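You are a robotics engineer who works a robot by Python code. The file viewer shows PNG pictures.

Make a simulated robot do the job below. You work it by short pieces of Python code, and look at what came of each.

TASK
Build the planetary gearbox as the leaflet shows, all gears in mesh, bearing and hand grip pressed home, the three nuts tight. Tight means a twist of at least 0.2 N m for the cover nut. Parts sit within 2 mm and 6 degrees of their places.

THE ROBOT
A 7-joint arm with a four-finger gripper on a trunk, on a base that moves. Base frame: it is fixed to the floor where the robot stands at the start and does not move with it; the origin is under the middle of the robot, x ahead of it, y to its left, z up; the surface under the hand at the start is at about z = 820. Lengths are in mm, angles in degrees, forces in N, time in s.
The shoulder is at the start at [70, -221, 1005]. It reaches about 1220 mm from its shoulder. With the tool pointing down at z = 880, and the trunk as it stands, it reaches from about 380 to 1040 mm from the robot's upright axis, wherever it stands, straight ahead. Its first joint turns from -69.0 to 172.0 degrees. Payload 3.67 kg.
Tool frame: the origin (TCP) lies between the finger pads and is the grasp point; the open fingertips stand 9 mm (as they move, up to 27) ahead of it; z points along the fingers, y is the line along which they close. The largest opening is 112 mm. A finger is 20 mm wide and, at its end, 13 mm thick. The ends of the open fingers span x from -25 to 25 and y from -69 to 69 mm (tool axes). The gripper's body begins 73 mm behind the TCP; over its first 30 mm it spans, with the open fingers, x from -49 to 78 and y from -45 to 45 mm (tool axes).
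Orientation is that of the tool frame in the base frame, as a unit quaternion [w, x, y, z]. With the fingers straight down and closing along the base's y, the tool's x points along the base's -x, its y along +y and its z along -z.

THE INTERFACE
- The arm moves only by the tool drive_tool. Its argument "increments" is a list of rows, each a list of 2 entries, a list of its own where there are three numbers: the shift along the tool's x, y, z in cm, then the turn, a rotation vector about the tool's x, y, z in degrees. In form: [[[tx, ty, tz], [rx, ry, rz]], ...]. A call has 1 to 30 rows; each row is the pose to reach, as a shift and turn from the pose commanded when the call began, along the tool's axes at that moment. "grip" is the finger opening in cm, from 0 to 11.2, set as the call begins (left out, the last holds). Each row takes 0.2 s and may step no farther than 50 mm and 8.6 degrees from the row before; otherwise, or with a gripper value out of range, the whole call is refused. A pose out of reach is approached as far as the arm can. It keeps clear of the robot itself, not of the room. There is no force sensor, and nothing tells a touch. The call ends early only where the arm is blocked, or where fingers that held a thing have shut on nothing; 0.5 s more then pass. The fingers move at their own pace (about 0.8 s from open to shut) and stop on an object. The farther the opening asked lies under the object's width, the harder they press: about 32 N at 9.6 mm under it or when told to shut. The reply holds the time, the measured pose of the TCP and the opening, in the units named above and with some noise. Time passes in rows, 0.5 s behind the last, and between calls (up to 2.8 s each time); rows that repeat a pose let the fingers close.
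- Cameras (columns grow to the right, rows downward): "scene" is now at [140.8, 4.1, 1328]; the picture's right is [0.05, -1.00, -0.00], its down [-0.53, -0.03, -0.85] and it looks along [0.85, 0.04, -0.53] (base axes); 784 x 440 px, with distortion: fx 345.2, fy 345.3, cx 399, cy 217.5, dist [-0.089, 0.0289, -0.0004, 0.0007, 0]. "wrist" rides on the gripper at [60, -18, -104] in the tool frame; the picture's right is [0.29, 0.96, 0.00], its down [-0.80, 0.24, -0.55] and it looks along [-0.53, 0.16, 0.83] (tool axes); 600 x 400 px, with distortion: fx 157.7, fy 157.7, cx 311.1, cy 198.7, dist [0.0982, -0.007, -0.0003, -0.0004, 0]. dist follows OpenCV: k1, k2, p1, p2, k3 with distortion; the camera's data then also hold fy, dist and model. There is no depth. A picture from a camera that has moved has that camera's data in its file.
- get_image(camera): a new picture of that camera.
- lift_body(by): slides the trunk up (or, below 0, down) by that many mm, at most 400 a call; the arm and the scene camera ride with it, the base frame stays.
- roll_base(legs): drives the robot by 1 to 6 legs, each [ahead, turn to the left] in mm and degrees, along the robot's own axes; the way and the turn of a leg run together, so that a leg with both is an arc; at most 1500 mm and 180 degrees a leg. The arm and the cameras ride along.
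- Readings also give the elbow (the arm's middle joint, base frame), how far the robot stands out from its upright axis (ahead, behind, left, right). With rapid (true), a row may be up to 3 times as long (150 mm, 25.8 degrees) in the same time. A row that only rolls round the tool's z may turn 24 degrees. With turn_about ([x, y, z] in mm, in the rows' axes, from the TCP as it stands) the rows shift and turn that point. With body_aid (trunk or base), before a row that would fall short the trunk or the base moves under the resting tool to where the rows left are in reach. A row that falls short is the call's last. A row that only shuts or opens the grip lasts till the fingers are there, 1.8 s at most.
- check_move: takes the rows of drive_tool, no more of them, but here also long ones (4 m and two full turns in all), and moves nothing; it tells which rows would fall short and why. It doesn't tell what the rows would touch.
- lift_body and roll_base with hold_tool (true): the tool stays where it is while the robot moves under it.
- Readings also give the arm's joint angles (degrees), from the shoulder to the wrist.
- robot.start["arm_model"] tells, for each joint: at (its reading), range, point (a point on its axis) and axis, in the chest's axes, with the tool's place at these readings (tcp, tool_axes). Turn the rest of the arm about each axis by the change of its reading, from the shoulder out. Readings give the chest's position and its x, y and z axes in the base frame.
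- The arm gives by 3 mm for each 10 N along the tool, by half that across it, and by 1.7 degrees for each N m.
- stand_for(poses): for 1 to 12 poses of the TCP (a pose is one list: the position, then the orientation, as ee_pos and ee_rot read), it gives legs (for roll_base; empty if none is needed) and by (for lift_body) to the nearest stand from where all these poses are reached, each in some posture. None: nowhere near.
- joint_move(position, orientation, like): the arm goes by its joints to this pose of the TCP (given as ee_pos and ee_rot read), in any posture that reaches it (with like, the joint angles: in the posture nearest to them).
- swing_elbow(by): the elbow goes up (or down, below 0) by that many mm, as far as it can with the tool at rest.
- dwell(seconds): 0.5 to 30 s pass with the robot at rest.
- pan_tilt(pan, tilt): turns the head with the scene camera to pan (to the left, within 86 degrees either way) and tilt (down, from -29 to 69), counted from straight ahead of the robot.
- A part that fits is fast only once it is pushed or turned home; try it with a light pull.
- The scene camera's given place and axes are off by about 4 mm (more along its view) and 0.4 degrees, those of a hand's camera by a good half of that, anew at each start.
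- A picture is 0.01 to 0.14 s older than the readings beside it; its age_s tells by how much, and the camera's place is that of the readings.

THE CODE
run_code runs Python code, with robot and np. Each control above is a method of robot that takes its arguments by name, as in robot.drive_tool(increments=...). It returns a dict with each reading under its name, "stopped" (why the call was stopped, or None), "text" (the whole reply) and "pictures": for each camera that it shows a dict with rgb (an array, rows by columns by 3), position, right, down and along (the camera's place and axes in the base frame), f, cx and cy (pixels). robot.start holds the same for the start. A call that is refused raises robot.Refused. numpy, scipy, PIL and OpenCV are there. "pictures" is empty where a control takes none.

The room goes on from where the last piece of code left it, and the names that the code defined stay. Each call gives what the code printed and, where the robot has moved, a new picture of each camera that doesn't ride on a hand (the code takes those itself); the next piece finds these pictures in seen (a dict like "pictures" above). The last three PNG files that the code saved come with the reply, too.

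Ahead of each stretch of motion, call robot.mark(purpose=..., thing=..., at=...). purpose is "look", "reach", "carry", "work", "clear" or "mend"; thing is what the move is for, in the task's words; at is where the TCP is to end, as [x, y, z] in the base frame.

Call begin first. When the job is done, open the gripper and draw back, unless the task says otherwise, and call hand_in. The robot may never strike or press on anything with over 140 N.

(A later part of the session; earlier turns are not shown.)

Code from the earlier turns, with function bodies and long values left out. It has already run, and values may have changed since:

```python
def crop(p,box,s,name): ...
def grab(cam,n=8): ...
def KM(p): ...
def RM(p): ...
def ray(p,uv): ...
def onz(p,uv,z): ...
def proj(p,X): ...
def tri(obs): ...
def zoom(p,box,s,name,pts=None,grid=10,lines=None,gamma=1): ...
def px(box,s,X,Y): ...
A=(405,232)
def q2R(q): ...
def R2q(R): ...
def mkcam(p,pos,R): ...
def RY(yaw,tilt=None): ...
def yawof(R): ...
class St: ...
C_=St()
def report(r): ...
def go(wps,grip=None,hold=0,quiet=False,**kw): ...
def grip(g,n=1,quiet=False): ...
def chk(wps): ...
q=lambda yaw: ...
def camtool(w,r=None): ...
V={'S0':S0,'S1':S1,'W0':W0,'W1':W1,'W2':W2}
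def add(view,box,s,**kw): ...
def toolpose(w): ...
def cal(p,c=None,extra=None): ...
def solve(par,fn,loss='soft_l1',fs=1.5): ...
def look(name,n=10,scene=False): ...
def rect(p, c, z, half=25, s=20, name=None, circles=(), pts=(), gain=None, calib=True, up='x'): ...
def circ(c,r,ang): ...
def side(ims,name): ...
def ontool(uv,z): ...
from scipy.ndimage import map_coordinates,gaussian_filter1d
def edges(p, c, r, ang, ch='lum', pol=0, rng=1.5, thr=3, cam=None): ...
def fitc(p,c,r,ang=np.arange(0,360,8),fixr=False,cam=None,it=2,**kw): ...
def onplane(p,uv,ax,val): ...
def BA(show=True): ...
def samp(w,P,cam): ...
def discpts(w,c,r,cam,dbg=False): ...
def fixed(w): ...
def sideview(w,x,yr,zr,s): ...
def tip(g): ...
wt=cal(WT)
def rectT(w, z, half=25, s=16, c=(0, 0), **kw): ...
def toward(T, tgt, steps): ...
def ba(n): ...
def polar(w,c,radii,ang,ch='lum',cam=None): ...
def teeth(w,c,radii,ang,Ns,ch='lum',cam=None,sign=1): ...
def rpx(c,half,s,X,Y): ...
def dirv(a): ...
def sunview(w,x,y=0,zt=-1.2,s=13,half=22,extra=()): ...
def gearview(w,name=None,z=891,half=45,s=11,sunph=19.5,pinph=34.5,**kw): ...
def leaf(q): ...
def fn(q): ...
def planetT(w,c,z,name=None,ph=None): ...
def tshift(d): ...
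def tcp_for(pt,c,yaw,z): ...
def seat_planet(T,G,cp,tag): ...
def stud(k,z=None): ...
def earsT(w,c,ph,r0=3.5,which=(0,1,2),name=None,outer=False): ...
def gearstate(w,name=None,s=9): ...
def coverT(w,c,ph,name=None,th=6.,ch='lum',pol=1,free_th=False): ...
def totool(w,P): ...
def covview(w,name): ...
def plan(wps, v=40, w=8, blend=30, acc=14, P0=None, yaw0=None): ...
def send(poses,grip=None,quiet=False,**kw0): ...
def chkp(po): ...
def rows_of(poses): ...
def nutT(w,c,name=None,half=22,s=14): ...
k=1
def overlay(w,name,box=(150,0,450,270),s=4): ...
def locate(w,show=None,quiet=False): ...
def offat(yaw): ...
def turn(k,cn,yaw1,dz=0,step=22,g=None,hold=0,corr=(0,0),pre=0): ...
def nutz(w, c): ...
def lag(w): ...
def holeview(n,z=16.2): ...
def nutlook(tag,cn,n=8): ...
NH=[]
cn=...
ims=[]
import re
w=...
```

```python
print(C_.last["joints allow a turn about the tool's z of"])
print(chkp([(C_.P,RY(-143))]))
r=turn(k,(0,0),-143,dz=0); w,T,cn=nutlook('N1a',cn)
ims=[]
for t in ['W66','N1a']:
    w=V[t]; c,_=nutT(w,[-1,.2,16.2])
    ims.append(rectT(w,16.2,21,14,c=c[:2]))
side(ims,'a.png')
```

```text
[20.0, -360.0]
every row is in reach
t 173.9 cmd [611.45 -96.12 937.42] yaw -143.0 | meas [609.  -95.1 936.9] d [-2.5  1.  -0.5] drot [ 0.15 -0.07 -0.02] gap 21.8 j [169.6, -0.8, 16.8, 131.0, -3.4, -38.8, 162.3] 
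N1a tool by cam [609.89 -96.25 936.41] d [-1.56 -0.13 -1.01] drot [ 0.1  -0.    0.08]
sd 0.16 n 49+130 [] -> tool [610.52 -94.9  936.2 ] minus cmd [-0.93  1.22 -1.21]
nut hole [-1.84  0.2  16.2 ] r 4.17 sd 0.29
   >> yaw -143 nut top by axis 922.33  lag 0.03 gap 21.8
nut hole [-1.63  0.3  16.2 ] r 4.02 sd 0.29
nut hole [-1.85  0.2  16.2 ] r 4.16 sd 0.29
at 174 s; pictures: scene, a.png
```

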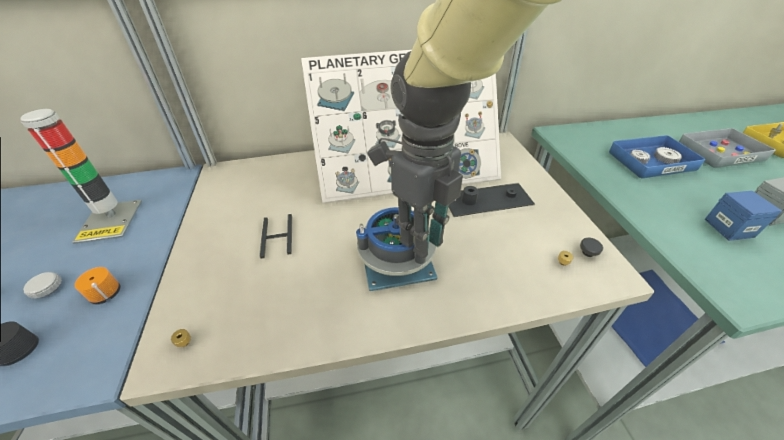

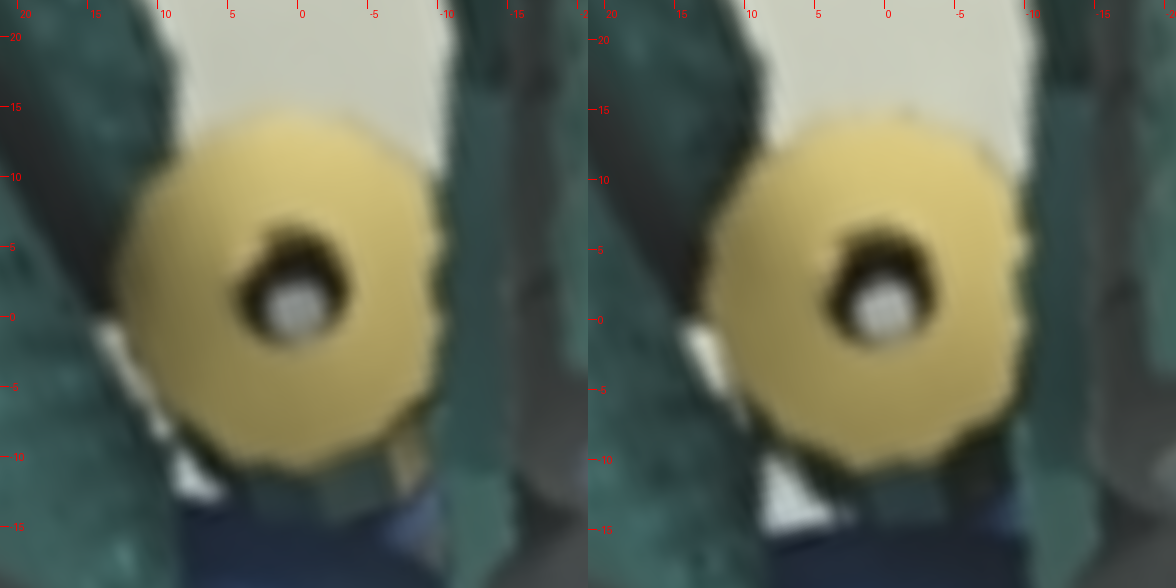

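```python
NH=[]; r=turn(k,(0,0),210,dz=0,g=34,pre=1); r=grip(12,1); w,T,cn=nutlook('N1b',np.array([-1,0,16.2]))
r=turn(k,(0,0),135,dz=0,step=14); w,T,cn=nutlook('N1c',cn)
ims=[]
for t in ['N1b','N1c']:
    w=V[t]; c,_=nutT(w,[-1,.2,16.2])
    ims.append(rectT(w,16.2,21,14,c=c[:2]))
side(ims,'a.png')
```

```text
t 178.3 cmd [610.75 -95.62 937.42] yaw -150.0 | meas [609.  -94.8 937.4] d [-1.8  0.8 -0. ] drot [0.08 0.14 0.02] gap 34.5 j [125.1, 44.4, 72.6, 131.0, -65.9, -80.4, -129.2] 
t 178.9 cmd [610.75 -95.62 937.42] yaw -150.0 | meas [608.7 -95.2 937.4] d [-2.1  0.4 -0. ] drot [0.19 0.17 0.13] gap 21.8 j [125.2, 44.4, 72.6, 131.1, -65.9, -80.4, -129.3] 
N1b tool by cam [610.32 -96.6  936.67] d [-0.44 -0.98 -0.75] drot [0.14 0.11 0.09]
sd 0.12 n 48+134 [] -> tool [610.31 -95.11 936.81] minus cmd [-0.45  0.51 -0.6 ]
nut hole [-1.18  0.17 16.2 ] r 4.15 sd 0.24
   >> yaw 210 nut top by axis 922.34  lag 0.11 gap 21.8
t 180.7 cmd [610.93 -95.75 937.42] yaw 135.0 | meas [608.9 -95.3 936.7] d [-2.   0.4 -0.7] drot [0.   0.   0.08] gap 21.8 j [133.8, 41.8, 62.9, 131.0, -62.6, -73.9, -57.5] 
N1c tool by cam [610.64 -96.12 936.41] d [-0.29 -0.38 -1.  ] drot [-0.02 -0.08  0.08]
sd 0.18 n 55+150 [] -> tool [610.46 -95.67 936.08] minus cmd [-0.46  0.08 -1.33]
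nut hole [-1.75  0.53 16.2 ] r 3.77 sd 0.18
   >> yaw 135 nut top by axis 922.47  lag 0.08 gap 21.8
nut hole [-1.18  0.16 16.2 ] r 4.15 sd 0.24
nut hole [-1.76  0.54 16.2 ] r 3.77 sd 0.17
at 181 s; pictures: scene, a.png
```

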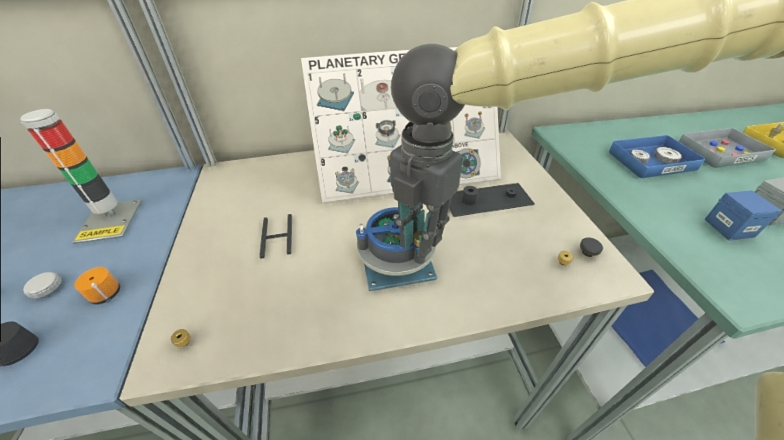

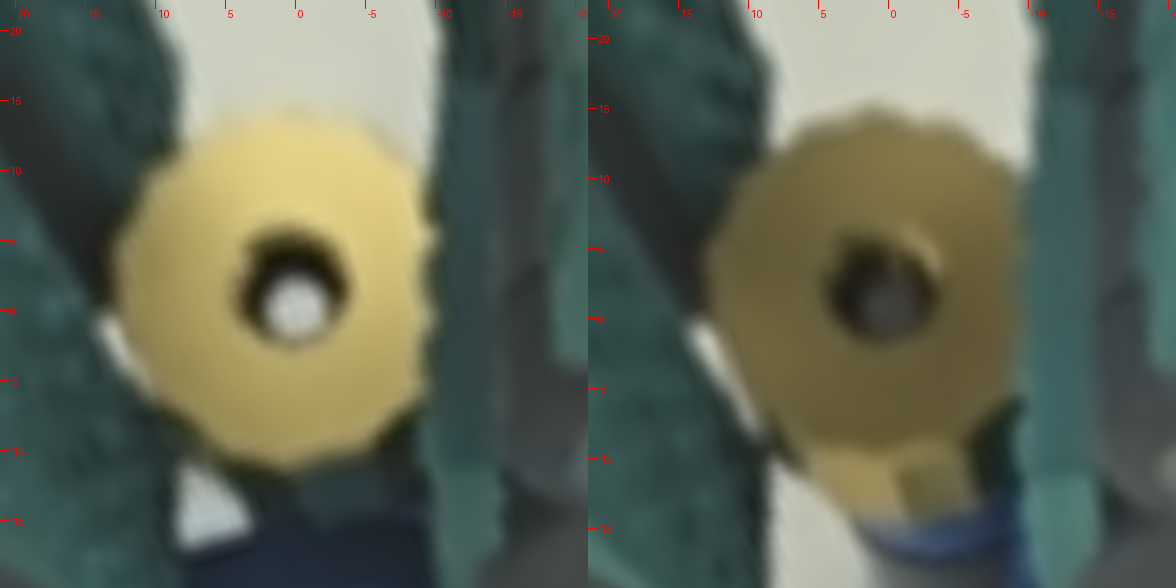

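```python
print([ (t,round(V[t]['cmd'][0][2])) for t in V if 'cmd' in V[t]][-32:])
ims=[]
for t in ['W82','W85','W60','W63','N1b']:
    w=V[t]; c,_=nutT(w,[-1,.2,16.2]); ims.append(rectT(w,16.2,16,9,c=c[:2]))
side(ims,'a.png')
ims=[]
for t in ['W84','W87','W62','W66','N1a']:
    w=V[t]; c,_=nutT(w,[-1,.2,16.2]); ims.append(rectT(w,16.2,16,9,c=c[:2]))
side(ims,'b.png')
```

```text
[('W59', 915), ('W60', 940), ('W61', 939), ('W62', 938), ('W63', 939), ('W64', 938), ('W65', 938), ('W66', 937), ('W67', 925), ('W68', 913), ('W69', 913), ('W70', 960), ('W71', 880), ('W72', 854), ('W73', 854), ('W74', 959), ('W75', 957), ('W76', 952), ('W77', 947), ('W78', 941), ('W79', 941), ('W80', 940), ('W81', 942), ('W82', 942), ('W83', 941), ('W84', 940), ('W85', 941), ('W86', 940), ('W87', 940), ('N1a', 937), ('N1b', 937), ('N1c', 937)]
nut hole [-0.64  0.08 16.2 ] r 3.99 sd 0.14
nut hole [-0.91  0.05 16.2 ] r 3.99 sd 0.20
nut hole [-1.43  0.28 16.2 ] r 4.16 sd 0.28
nut hole [-0.83  0.13 16.2 ] r 4.14 sd 0.27
nut hole [-1.18  0.16 16.2 ] r 4.15 sd 0.24
nut hole [-1.15  0.16 16.2 ] r 3.99 sd 0.21
nut hole [-1.27  0.2  16.2 ] r 4.06 sd 0.27
nut hole [-1.28  0.21 16.2 ] r 3.99 sd 0.30
nut hole [-1.63  0.3  16.2 ] r 4.02 sd 0.29
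nut hole [-1.85  0.2  16.2 ] r 4.16 sd 0.29
at 181 s; pictures: a.png, b.png
```

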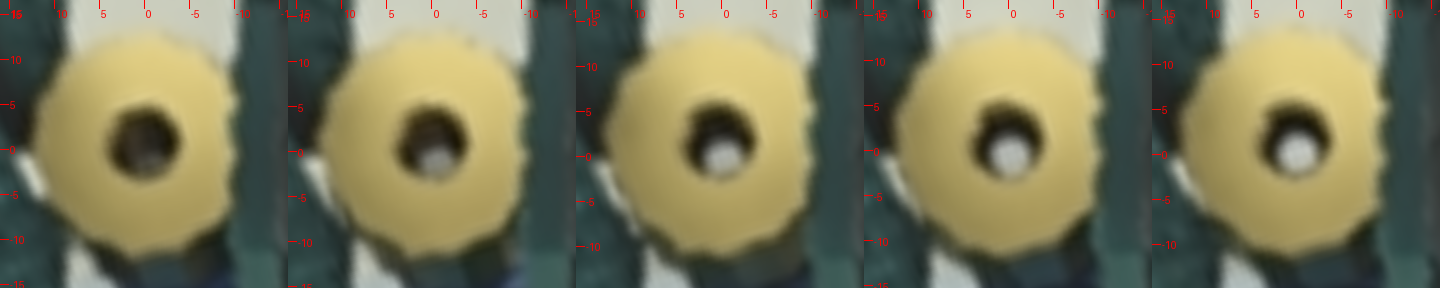

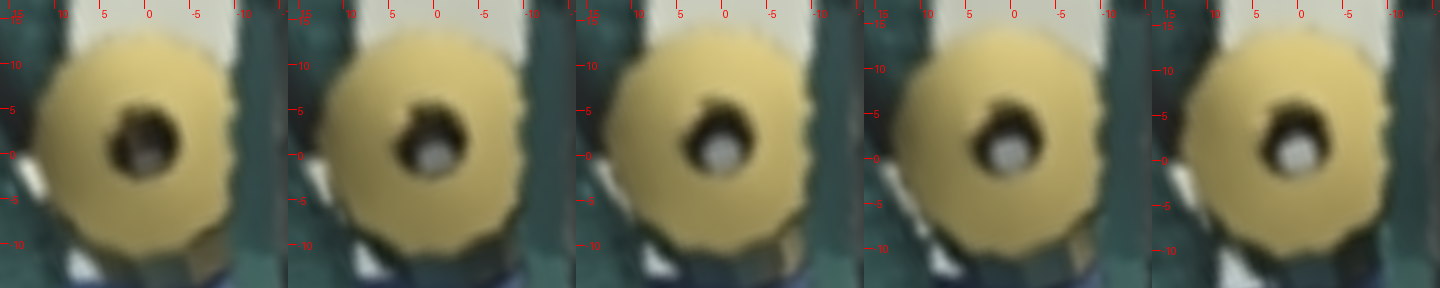

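```python
def outline(w,c,angs):
    ds=np.arange(9.5,14.5,.05); out=[]
    for a in np.radians(angs):
        P=np.c_[c[0]+ds*np.cos(a),c[1]+ds*np.sin(a),np.full(len(ds),c[2])]
        s=samp(w,P,wt); g=np.linalg.norm(gaussian_filter1d(s,6,axis=0,order=1,mode='nearest'),axis=1)
        l=np.abs(gaussian_filter1d(s@[.3,.59,.11],6,order=1,mode='nearest'))
        i=15+np.argmax(l[15:-15]); out.append((ds[i],l[i]*20))
    return np.array(out)
import matplotlib; matplotlib.use('Agg')
import matplotlib.pyplot as plt
tags=['W60','W61','W62','W63','W64','W65','W66','N1a','N1b','N1c']
fig,ax=plt.subplots(len(tags),1,figsize=(14,13),sharex=True)
A=np.arange(-60,240,1.5)
for a,t in zip(ax,tags):
    w=V[t]; c,_=nutT(w,[-1,.2,16.2]); o=outline(w,c,A); a.scatter(A,o[:,0],s=np.clip(o[:,1],0,40)/2); a.set_ylabel(t); a.set_ylim(10.5,13.5); a.grid()
plt.tight_layout(); plt.savefig('a.png',dpi=80)
```

```text
Traceback (most recent call last):
  File "code103", line 9, in <module>
    import matplotlib; matplotlib.use('Agg')
    ^^^^^^^^^^^^^^^^^
ModuleNotFoundError: No module named 'matplotlib'
at 181 s; pictures: none, as the robot has not moved
```

```python
from PIL import Image,ImageDraw
def unwrap(t,c=None,lo=-90,hi=270,yaw=None):
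    w=V[t]
    if c is None: c,_,_,_=fitc(w,np.array([-1,.2,16.2]),3.9,ang=np.arange(0,360,12),pol=1,cam=wt,rng=2.5,it=4)
    A=np.radians(np.arange(lo,hi,.25)); R=np.arange(17,9,-.075)
    AA,RR=np.meshgrid(A,R); P=np.c_[(c[0]+RR*np.cos(AA)).ravel(),(c[1]+RR*np.sin(AA)).ravel(),np.full(AA.size,c[2])]
    uv=proj(wt,P); s=np.stack([map_coordinates(w['rgbf'][...,i],[uv[:,1],uv[:,0]],order=3) for i in range(3)],1).reshape(*AA.shape,3)
    im=Image.fromarray(s.clip(0,255).astype('uint8')); d=ImageDraw.Draw(im)
    for a in range(lo,hi,10): d.line([((a-lo)*4,im.height-(14 if a%30==0 else 6)),((a-lo)*4,im.height)],fill='red')
    for a in range(lo,hi,30): d.text(((a-lo)*4+2,im.height-14),str(a),fill='red')
    d.text((2,2),'%s yaw %.0f'%(t,yawof(w['cmd'][1])),fill='magenta')
    return im
def stack(ims,name):
    o=Image.new('RGB',(max(i.width for i in ims),sum(i.height+2 for i in ims))); y=0
    for i in ims: o.paste(i,(0,y)); y+=i.height+2
    o.save(name)
stack([unwrap(t) for t in ['W85','W86','W87','W60','W61','W62','W63','W64','W65','W66','N1a','N1b','N1c']],'a.png')
```

```text
at 181 s; pictures: a.png
```

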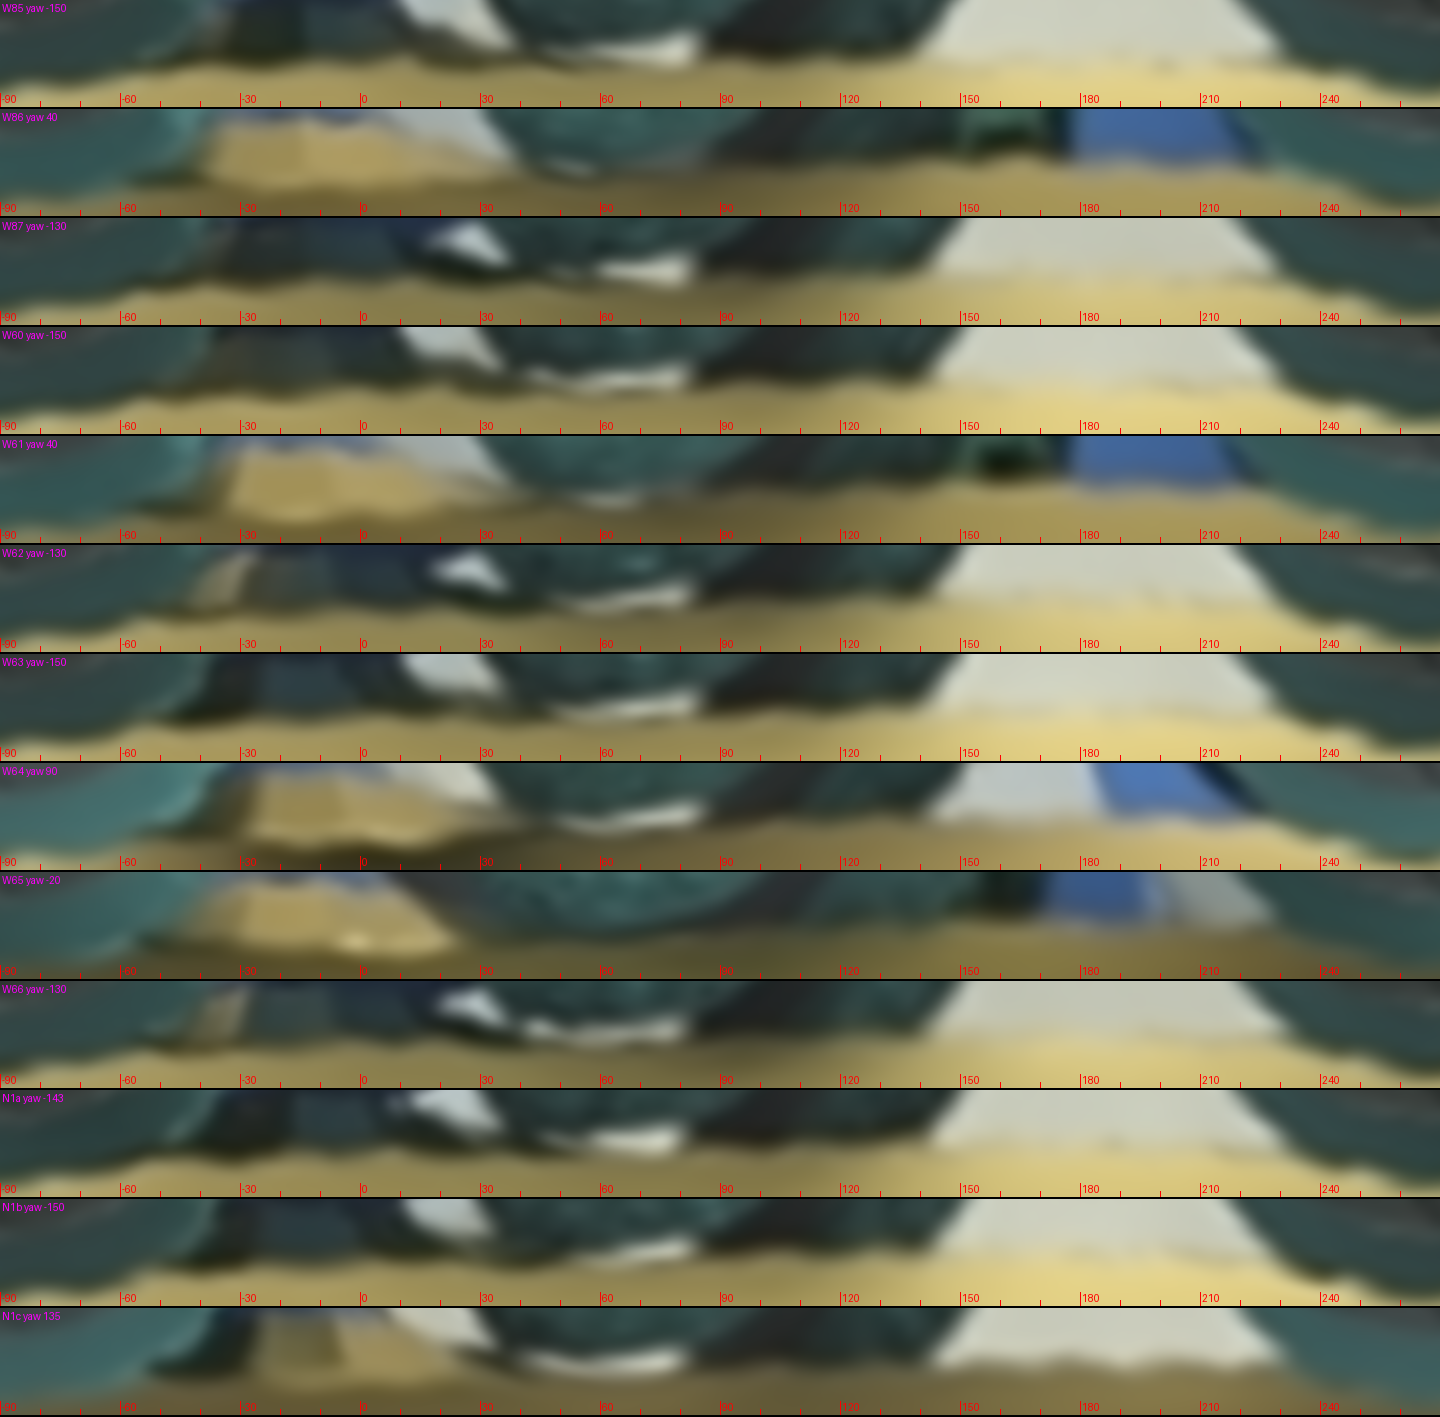

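```python
def studdepth(t,show=False):
    w=V[t]; c,_,_,_=fitc(w,np.array([-1,.2,16.2]),3.9,ang=np.arange(0,360,12),pol=1,cam=wt,rng=2.5,it=4)
    u=wt['position'][:2]-c[:2]; u/=np.linalg.norm(u); v=np.array([-u[1],u[0]])
    ds=np.arange(-16,16,.05); pr=0
    for o in (-.6,0,.6):
        P=np.c_[c[:2]+ds[:,None]*u+o*v,np.full(len(ds),16.2)]; uv=proj(wt,P)
        pr=pr+np.stack([map_coordinates(w['rgbf'][...,i],[uv[:,1],uv[:,0]],order=3) for i in range(3)],1)/3
    l=pr@[.3,.59,.11]; g=gaussian_filter1d(l,4,order=1)
    m=(ds>-6)&(ds<-2); e1=ds[m][np.argmin(g[m])]
    m=(ds>-2.2)&(ds<2.5); e2=ds[m][np.argmax(g[m])]
    m=(ds>9)&(ds<14); e3=ds[m][np.argmax(np.abs(g[m]))]
    b=gaussian_filter1d(pr[:,2],4,order=1); m=(ds>-15)&(ds<-10); e0=ds[m][np.argmax(np.abs(b[m]))]
    print(t,'yaw %.0f rimfar %.2f holefar %.2f studfar %.2f rimnear %.2f | stud-hole %.2f  stud-rimmid %.2f'%(yawof(w['cmd'][1]),e0,e1,e2,e3,e2-e1,e2-(e0+e3)/2),' studlum %.0f'%l[(ds>0)&(ds<2.5)].max())
for t in ['W85','W60','W63','N1b','W87','W62','W66','N1a','W86','W61','W64','W65','N1c']: studdepth(t)
ims=[]
for t in ['W85','W60','W63','N1b']:
    w=V[t]; ims.append(rectT(w,16.2,7,25,c=[-1,.2]))
side(ims,'a.png')
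```

```text
W85 yaw -150 rimfar -13.00 holefar -4.10 studfar 0.75 rimnear 12.05 | stud-hole 4.85  stud-rimmid 1.23  studlum 131
W60 yaw -150 rimfar -12.65 holefar -4.45 studfar 0.10 rimnear 11.40 | stud-hole 4.55  stud-rimmid 0.73  studlum 170
W63 yaw -150 rimfar -13.10 holefar -4.85 studfar -0.45 rimnear 11.75 | stud-hole 4.40  stud-rimmid 0.23  studlum 180
N1b yaw -150 rimfar -13.05 holefar -4.60 studfar -0.90 rimnear 11.80 | stud-hole 3.70  stud-rimmid -0.28  studlum 192
W87 yaw -130 rimfar -12.85 holefar -4.50 studfar 0.15 rimnear 12.00 | stud-hole 4.65  stud-rimmid 0.58  studlum 117
W62 yaw -130 rimfar -13.45 holefar -3.70 studfar -0.70 rimnear 11.45 | stud-hole 3.00  stud-rimmid 0.30  studlum 138
W66 yaw -130 rimfar -13.25 holefar -4.95 studfar -0.50 rimnear 11.70 | stud-hole 4.45  stud-rimmid 0.28  studlum 139
N1a yaw -143 rimfar -13.30 holefar -4.65 studfar -0.50 rimnear 12.15 | stud-hole 4.15  stud-rimmid 0.08  studlum 169
W86 yaw 40 rimfar -13.55 holefar -3.65 studfar 0.15 rimnear 11.10 | stud-hole 3.80  stud-rimmid 1.38  studlum 118
W61 yaw 40 rimfar -13.35 holefar -3.95 studfar -0.60 rimnear 10.60 | stud-hole 3.35  stud-rimmid 0.78  studlum 125
W64 yaw 90 rimfar -12.85 holefar -3.65 studfar -0.55 rimnear 11.00 | stud-hole 3.10  stud-rimmid 0.38  studlum 125
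W65 yaw -20 rimfar -13.20 holefar -3.75 studfar -1.05 rimnear 11.45 | stud-hole 2.70  stud-rimmid -0.18  studlum 82
N1c yaw 135 rimfar -13.05 holefar -3.95 studfar -0.35 rimnear 10.85 | stud-hole 3.60  stud-rimmid 0.75  studlum 63
at 181 s; pictures: a.png
```

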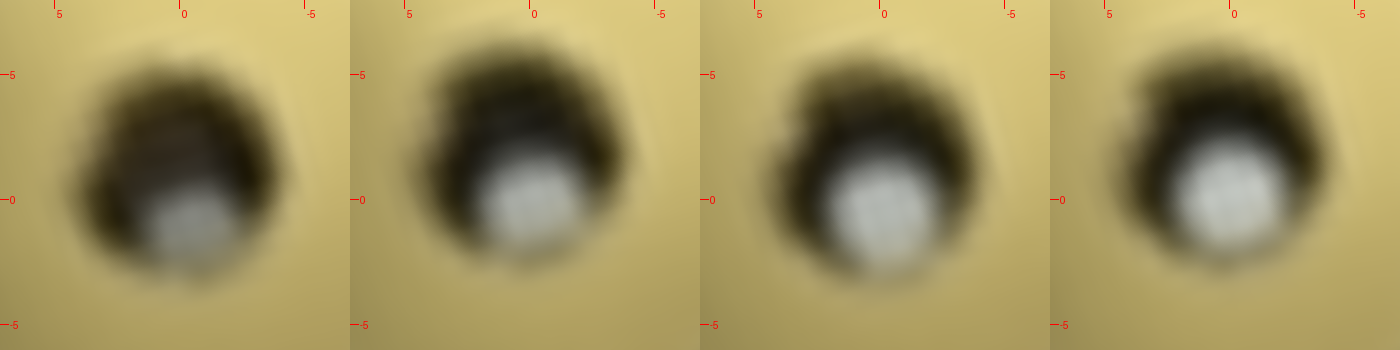

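```python
r=turn(k,(0,0),96,dz=0,step=14); w,T,cn=nutlook('N1d',cn)
stack([unwrap(t) for t in ['N1b','N1c','N1d']],'a.png')
```

```text
t 181.8 cmd [611.08 -95.85 937.42] yaw 96.0 | meas [608.8 -95.2 936.8] d [-2.3  0.7 -0.6] drot [0.08 0.09 0.32] gap 21.6 j [138.5, 39.7, 57.4, 131.1, -60.3, -69.8, -21.0] 
N1d tool by cam [610.8  -97.56 936.67] d [-0.28 -1.71 -0.74] drot [0.1  0.17 0.32]
sd 0.14 n 26+126 ['scr_nr'] -> tool [610.23 -95.75 936.35] minus cmd [-0.85  0.11 -1.06]
nut hole [-1.15  0.3  16.2 ] r 3.93 sd 0.14
   >> yaw 96 nut top by axis 921.69  lag 0.32 gap 21.6
at 182 s; pictures: scene, a.png
```

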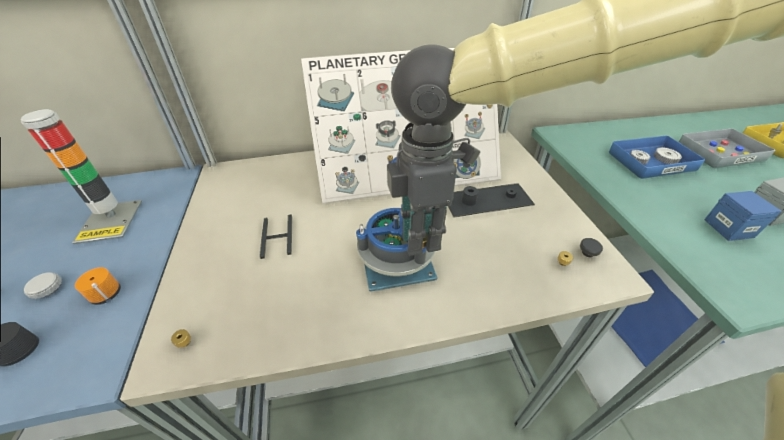

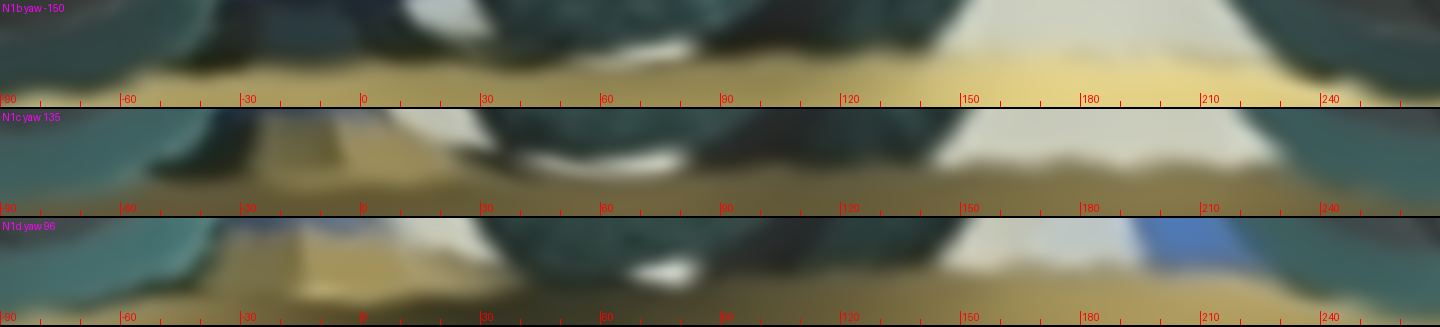

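```python
robot.mark(purpose='work',thing='cover nut',at=[611,-96,945])
r=send([(C_.P+[0,0,4],C_.R),(C_.P+[0,0,8],C_.R)]); w,T,cn=nutlook('N1e',cn)
side(NH[-2:],'a.png')
```

```text
t 182.3 cmd [611.08 -95.85 945.42] yaw 96.0 | meas [608.9 -95.2 936.8] d [-2.2  0.7 -8.6] drot [0.07 0.25 0.  ] gap 21.6 j [138.7, 39.7, 57.3, 131.1, -60.0, -69.8, -20.9] 
N1e tool by cam [610.88 -97.53 936.72] d [-0.2  -1.68 -8.7 ] drot [0.08 0.31 0.18]
sd 0.15 n 22+127 ['scr_nr'] -> tool [610.33 -95.8  936.46] minus cmd [-0.75  0.06 -8.96]
nut hole [-1.14  0.27 16.2 ] r 3.93 sd 0.18
   >> yaw 96 nut top by axis 921.62  lag 0.09 gap 21.6
at 182 s; pictures: scene, a.png
```

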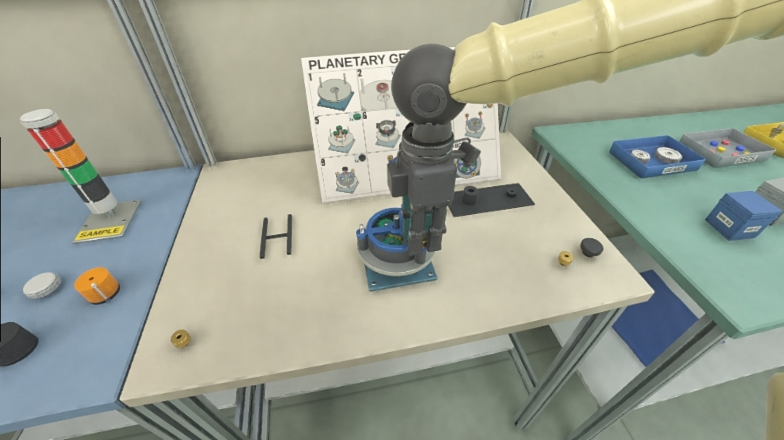

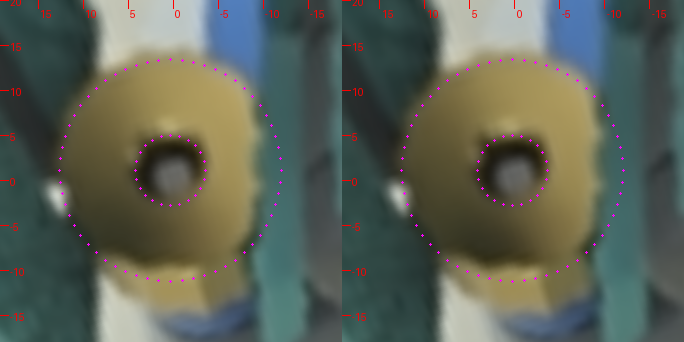

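```python
for y in (215,100,0,-135):
    print(y,chkp([(np.r_[stud(2)[:2],940],RY(yy)) for yy in np.linspace(96,y,4)]))
robot.mark(purpose='clear',thing='cover nut',at=[611,-96,980])
r=grip(38,1)
robot.mark(purpose='reach',thing='cover nut',at=[608,-368,854])
r=go([(np.r_[C_.P[:2],985],None),([609,-368,950],104),([609,-368,880],None)],blend=35)
w=look('N2a'); P,R=toolpose(w)
cg=R.T@(np.array([608,-367.7,837])-P); print(cg)
c,im=nutT(w,cg,'a.png',half=30,s=12); print('nut at',P+R@c)
Image.fromarray(w['rgbf'].clip(0,255).astype('uint8')).resize((1200,800),Image.BICUBIC).save('b.png')
```

```text
215 every row is in reach
100 every row is in reach
0 every row is in reach
-135 every row is in reach
t 183.4 cmd [611.08 -95.85 945.42] yaw 96.0 | meas [610.9 -96.4 945.6] d [-0.2 -0.5  0.2] drot [ 0.02 -0.32  0.08] gap 37.8 j [139.3, 39.8, 57.7, 130.8, -59.6, -70.3, -21.1] 
t 186.9 cmd [ 609. -368.  880.] yaw 104.0 | meas [ 606.8 -368.3  880.9] d [-2.2 -0.3  0.9] drot [ 0.25 -0.05 -0.19] gap 37.8 j [143.3, 76.5, 45.4, 132.6, -76.6, -88.3, -52.5] 
N2a tool by cam [ 608.36 -368.72  879.32] d [-0.64 -0.72 -0.68] drot [ 0.12  0.01 -0.17]
[-0.98719111  0.11720577 42.3242071 ]
nut hole [-0.61 -1.34 42.32] r 3.73 sd 0.13
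nut at [ 609.50981479 -367.71882802  836.99969448]
at 187 s; pictures: scene, a.png, b.png
```

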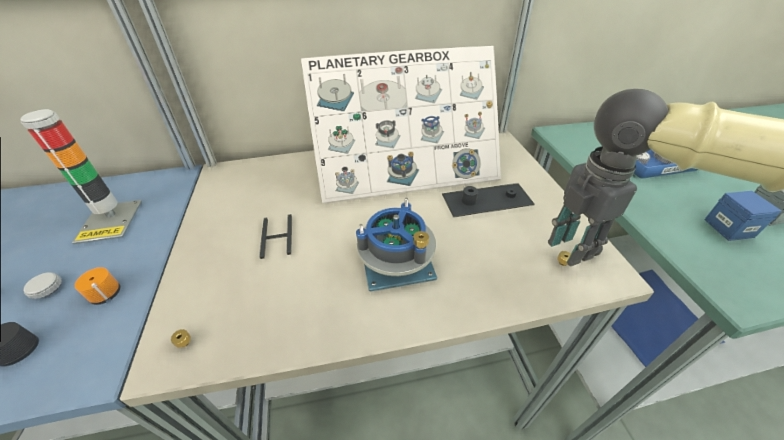

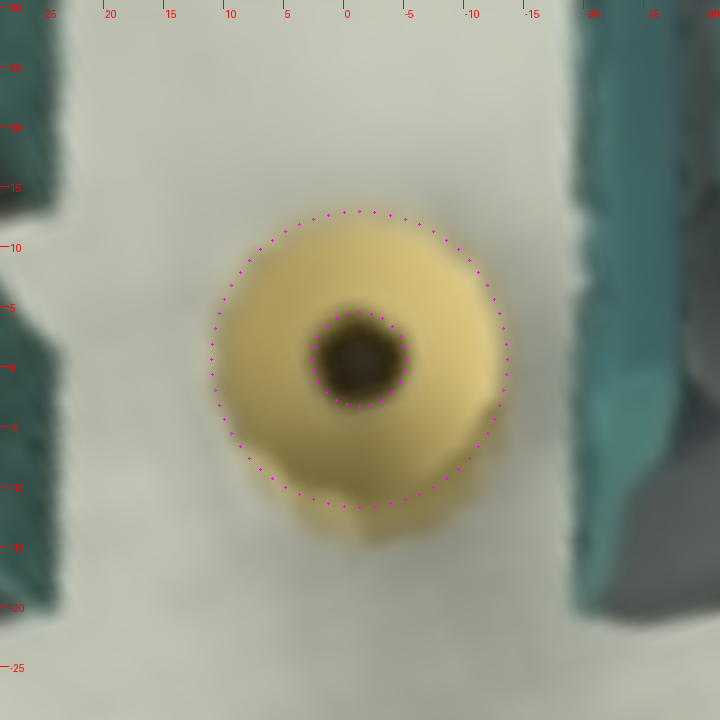

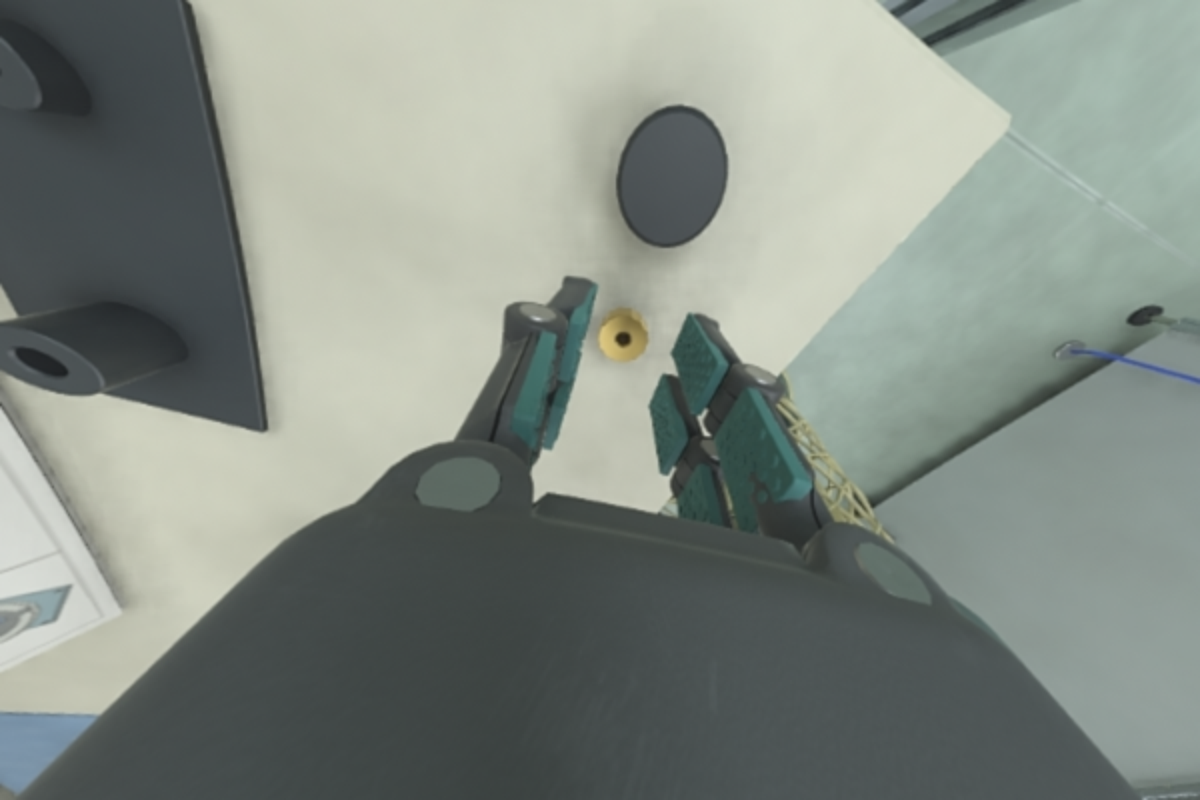

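```python
d=C_.R@np.array([c[0],c[1]-.1,0]); 
r=send([(C_.P+d*f+[0,0,-z],C_.R) for f,z in ((.6,9),(1,20),(1,25.7))])
w=look('N2b'); c1,im1=nutT(w,[0,0,16.5])
assert np.hypot(*c1[:2])<2
r=grip(16,2); w=look('N2c'); cn,im2=nutT(w,[0,0,16.5]); side([im1,im2],'a.png')
```

```text
t 187.8 cmd [ 610.25 -367.06  854.3 ] yaw 104.0 | meas [ 608.8 -367.3  853.6] d [-1.5 -0.2 -0.7] drot [ 0.16  0.02 -0.19] gap 37.8 j [141.4, 76.3, 43.7, 133.1, -79.1, -85.8, -52.1] 
N2b tool by cam [ 607.81 -366.17  854.04] d [-2.44  0.89 -0.26] drot [ 0.18  0.13 -0.23]
nut hole [ 0.54  0.38 16.5 ] r 3.59 sd 0.25
t 188.8 cmd [ 610.25 -367.06  854.3 ] yaw 104.0 | meas [ 609.  -366.9  853.3] d [-1.3  0.2 -1. ] drot [ 0.25 -0.05 -0.19] gap 21.9 j [141.4, 76.3, 43.7, 133.1, -79.1, -85.7, -52.1] 
N2c tool by cam [ 608.05 -365.79  853.68] d [-2.21  1.27 -0.62] drot [ 0.23  0.11 -0.23]
nut hole [-0.52  0.21 16.5 ] r 3.85 sd 0.16
at 189 s; pictures: scene, a.png
```

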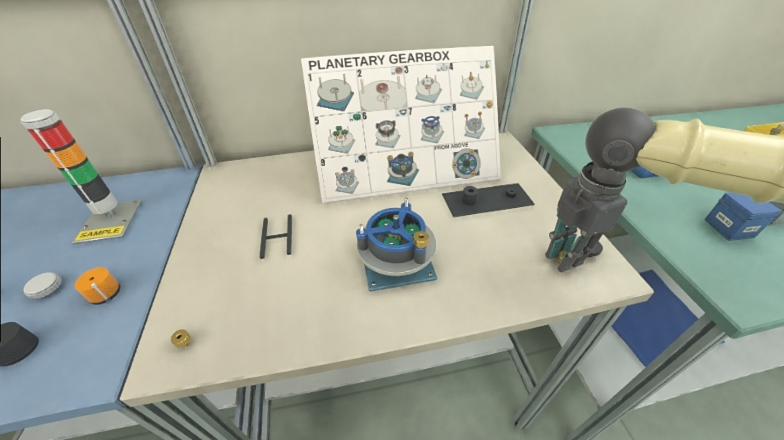

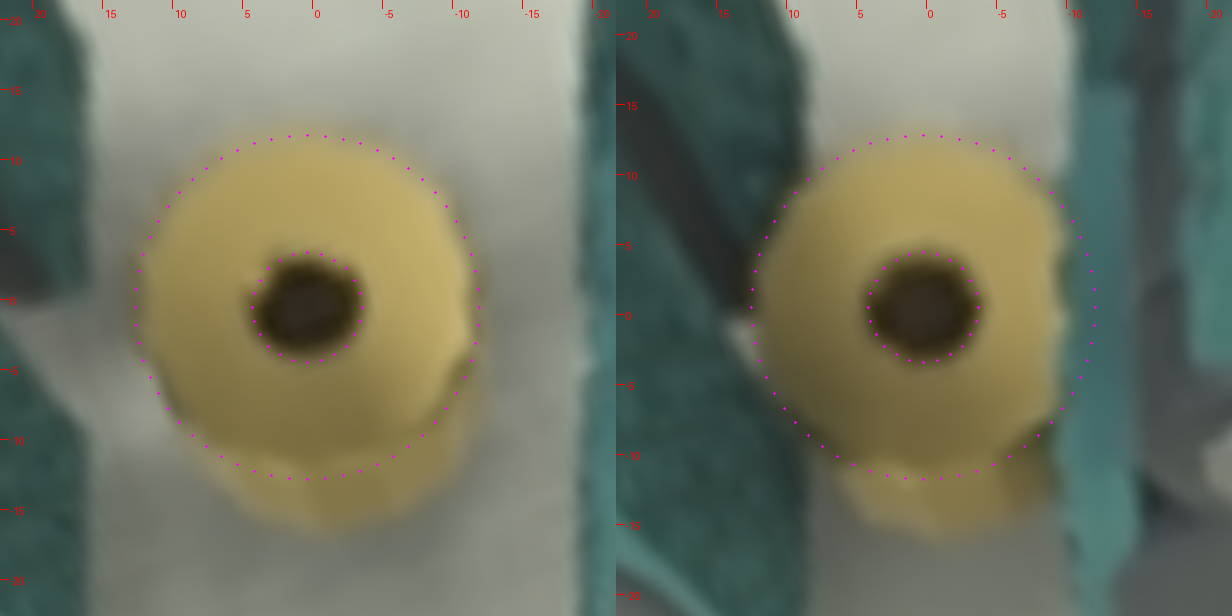

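```python
for t in ['W73','W74','W75','W76','W77','W78']:
    c_,_=nutT(V[t],[0,0,16.5]); print(t,V[t].get('T'),V[t]['cmd'][0])
k=2
robot.mark(purpose='carry',thing='cover nut',at=[711,-87,942])
G=tcp_for(stud(k),(0,0),215,959)-offat(215); G[2]=960; print(G)
r=go([(np.r_[C_.P[:2],885],None),(np.r_[C_.P[:2]+[10,30],980],135),(np.r_[G[:2],980],215),(G,None)],blend=25,w=8.4)
w=look('N2d'); T=locate(w,show='b.png'); cn,im=nutT(w,cn,'a.png'); print(stud(k),T-stud(k))
```

```text
nut hole [-0.49  0.08 16.5 ] r 3.95 sd 0.10
W73 None [ 603.7 -179.2  854.4]
nut hole [-0.47  0.03 16.5 ] r 3.98 sd 0.10
W74 [612.77761941 -95.08016163 958.50434753] [612.20193215 -95.78587466 958.82807014]
nut hole [-0.46  0.03 16.5 ] r 3.96 sd 0.11
W75 [610.30164403 -96.27656193 955.8712861 ] [610.52259799 -95.87573075 956.62372262]
nut hole [-0.44  0.06 16.5 ] r 3.93 sd 0.11
W76 [610.39874924 -94.6263884  951.14663051] [610.87279968 -95.11224966 952.05243651]
nut hole [-0.48  0.06 16.5 ] r 3.97 sd 0.10
W77 [610.62094233 -94.73510573 946.7906057 ] [611.07439113 -95.3919928  946.905806  ]
nut hole [-0.46  0.07 16.5 ] r 3.90 sd 0.08
W78 [610.45776789 -95.27398016 943.95143532] [611.12868808 -95.52722348 941.1152003 ]
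[711.42072208 -87.69879694 960.        ]
t 192.9 cmd [711.42 -87.7  960.  ] yaw -145.0 | meas [711.8 -87.5 960.4] d [0.4 0.2 0.4] drot [ 0.11  0.03 -0.2 ] gap 21.9 j [127.0, 39.1, 67.6, 117.3, -63.6, -80.0, -144.6] 
N2d tool by cam [711.83 -86.52 959.46] d [ 0.4   1.18 -0.54] drot [ 0.13 -0.05 -0.16]
sd 0.13 n 26+96 ['scr_fr'] -> tool [711.61 -86.25 960.95] minus cmd [0.19 1.45 0.95]
nut hole [-0.67 -0.02 16.5 ] r 3.94 sd 0.27
[710.82072208 -87.39879694 918.8       ] [ 0.7853737   1.14947909 42.15225624]
at 193 s; pictures: scene, b.png, a.png
```

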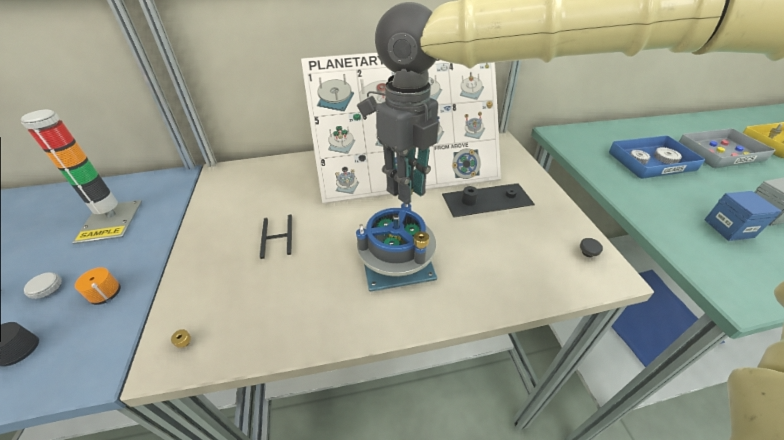

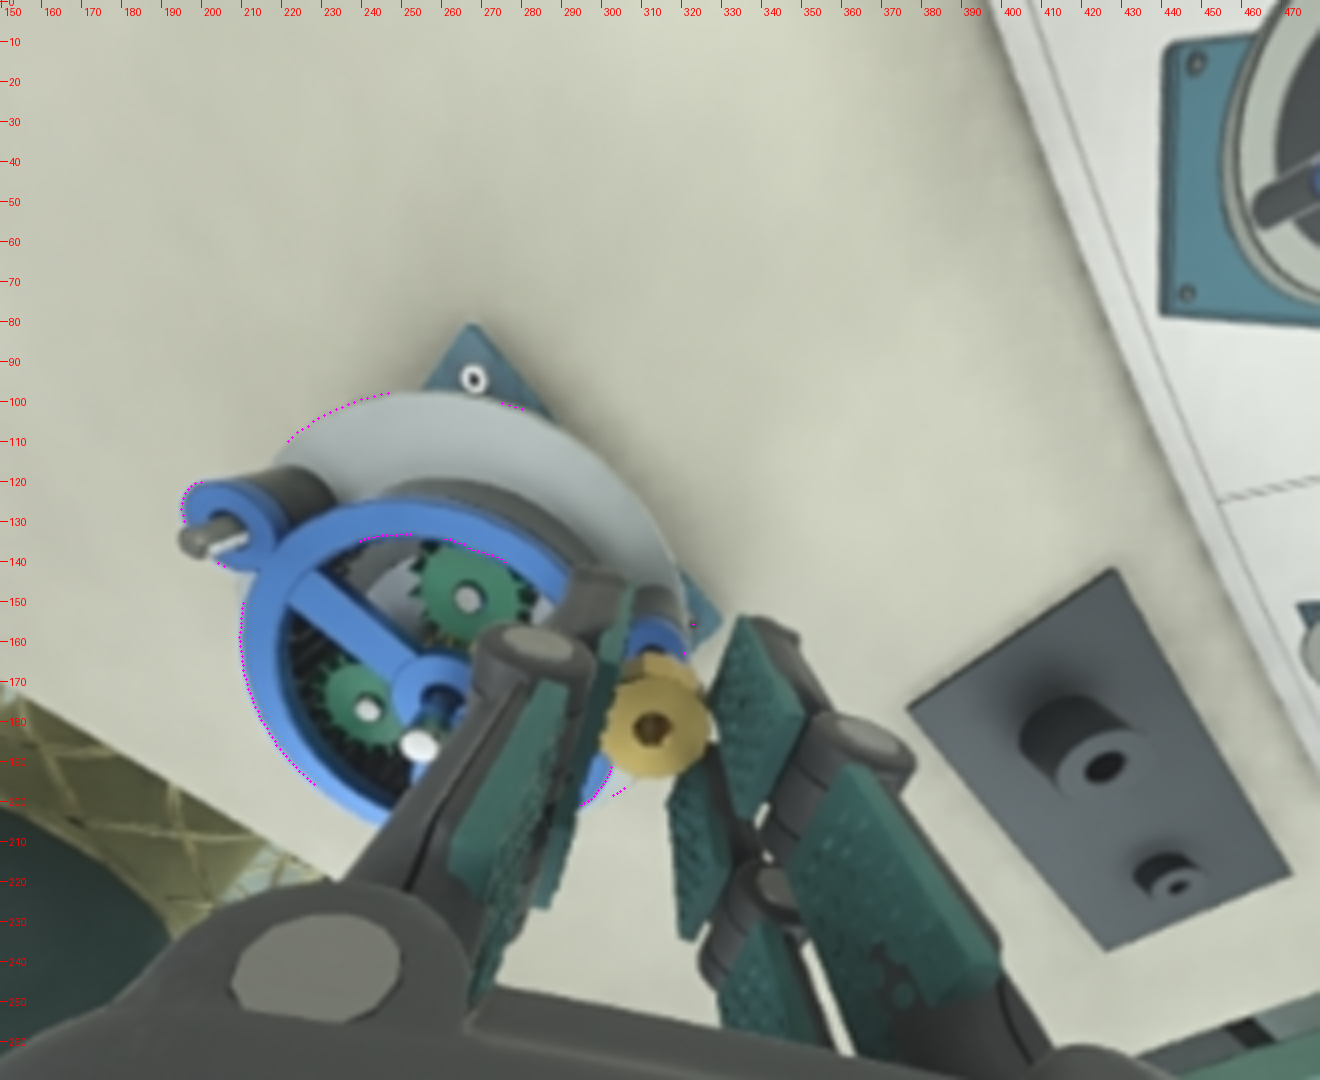

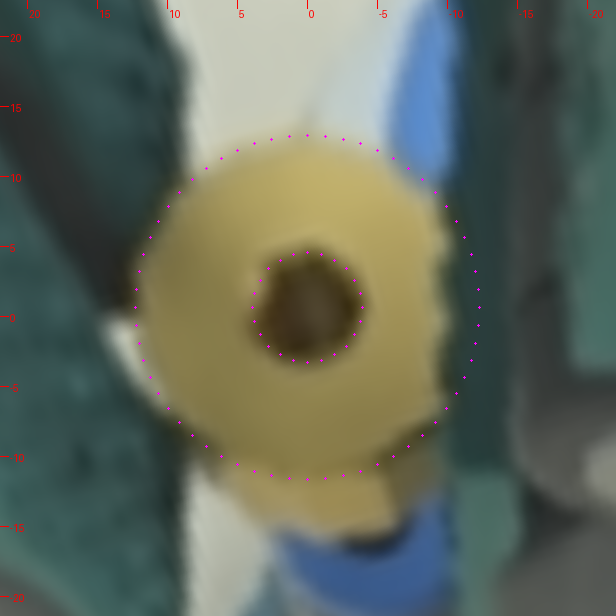

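```python
r=send(toward(T,stud(k),[(1,958),(1,954),(1,950)])); w=look('N2e'); T=locate(w); cn,im=nutT(w,cn,'a.png'); print(T-stud(k))
```

```text
t 193.8 cmd [710.64 -88.85 949.05] yaw -145.0 | meas [710.6 -87.5 949.7] d [-0.   1.3  0.7] drot [ 0.   0.  -0.2] gap 21.9 j [126.5, 39.2, 66.9, 117.8, -64.5, -79.1, -144.4] 
N2e tool by cam [709.49 -87.51 948.61] d [-1.15  1.34 -0.44] drot [ 0.23  0.01 -0.2 ]
sd 0.11 n 30+97 [] -> tool [711.36 -87.59 949.4 ] minus cmd [0.72 1.26 0.35]
nut hole [-0.63  0.01 16.5 ] r 3.87 sd 0.24
[ 0.53449129 -0.1917738  30.59831466]
at 194 s; pictures: scene, a.png
```

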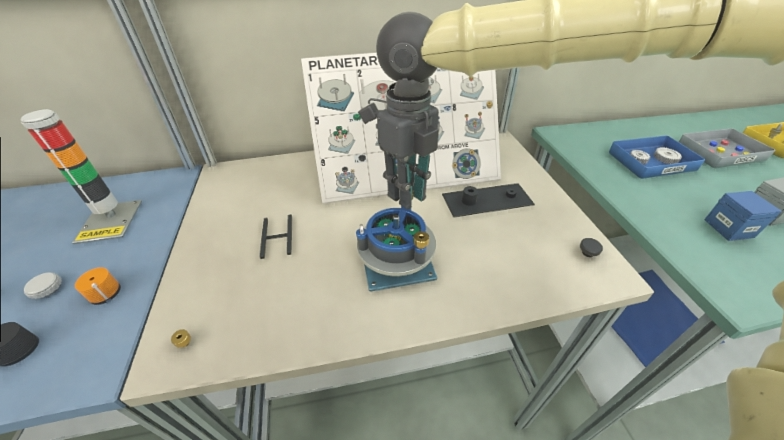

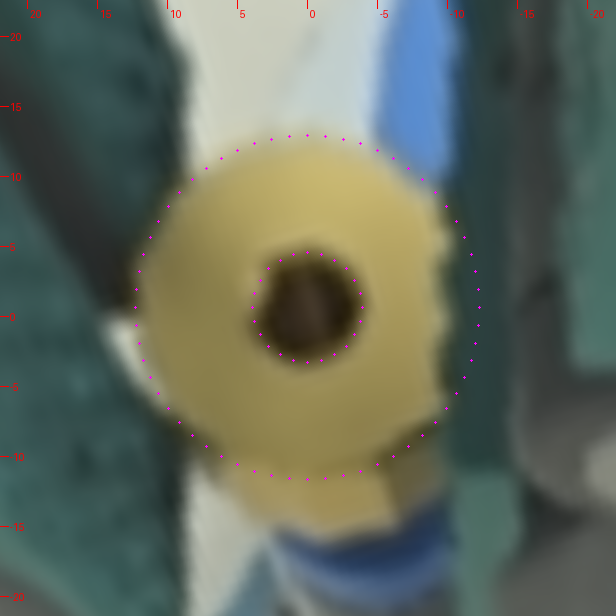

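```python
r=send(toward(T,stud(k),[(.5,945),(.7,941.6)])); NH=[]; w,T,cn=nutlook('N2f',np.array([-.6,0,16.2]))
assert T[2]<946
robot.mark(purpose='work',thing='cover nut',at=[711,-87,938])
CORR=(-.7,-.5)
r=turn(k,(0,0),-135,dz=-.8,corr=CORR); w,T,cn=nutlook('N2g',cn); side(NH,'a.png')
print(C_.last["joints allow a turn about the tool's z of"])
```

```text
t 194.5 cmd [710.26 -88.71 941.25] yaw -145.0 | meas [710.4 -87.9 944.5] d [0.1 0.8 3.3] drot [ 0.33  0.1  -0.31] gap 21.9 j [125.8, 39.4, 67.2, 118.1, -65.2, -79.0, -144.0] 
N2f tool by cam [711.08 -88.62 943.97] d [0.82 0.1  2.72] drot [ 0.09 -0.07 -0.26]
sd 0.11 n 31+103 [] -> tool [711.27 -87.4  943.58] minus cmd [1.01 1.32 2.33]
nut hole [-0.47 -0.05 16.2 ] r 3.85 sd 0.17
   >> yaw 215 nut top by axis 927.63  lag -0.28 gap 21.9
t 198.3 cmd [711.42 -88.7  940.45] yaw -135.0 | meas [710.6 -88.7 942.3] d [-0.8 -0.   1.9] drot [ 0.19 -0.17 -0.44] gap 21.9 j [163.4, -10.0, 9.3, 118.3, 10.2, -43.7, 139.9] 
N2g tool by cam [709.82 -87.23 941.61] d [-1.6   1.47  1.16] drot [ 0.23 -0.33 -0.39]
sd 0.12 n 28+118 [] -> tool [711.07 -87.45 942.09] minus cmd [-0.35  1.25  1.65]
nut hole [-0.75  0.09 16.2 ] r 3.90 sd 0.15
   >> yaw -135 nut top by axis 927.00  lag -0.41 gap 21.9
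[20.0, -360.0]
at 198 s; pictures: scene, a.png
```

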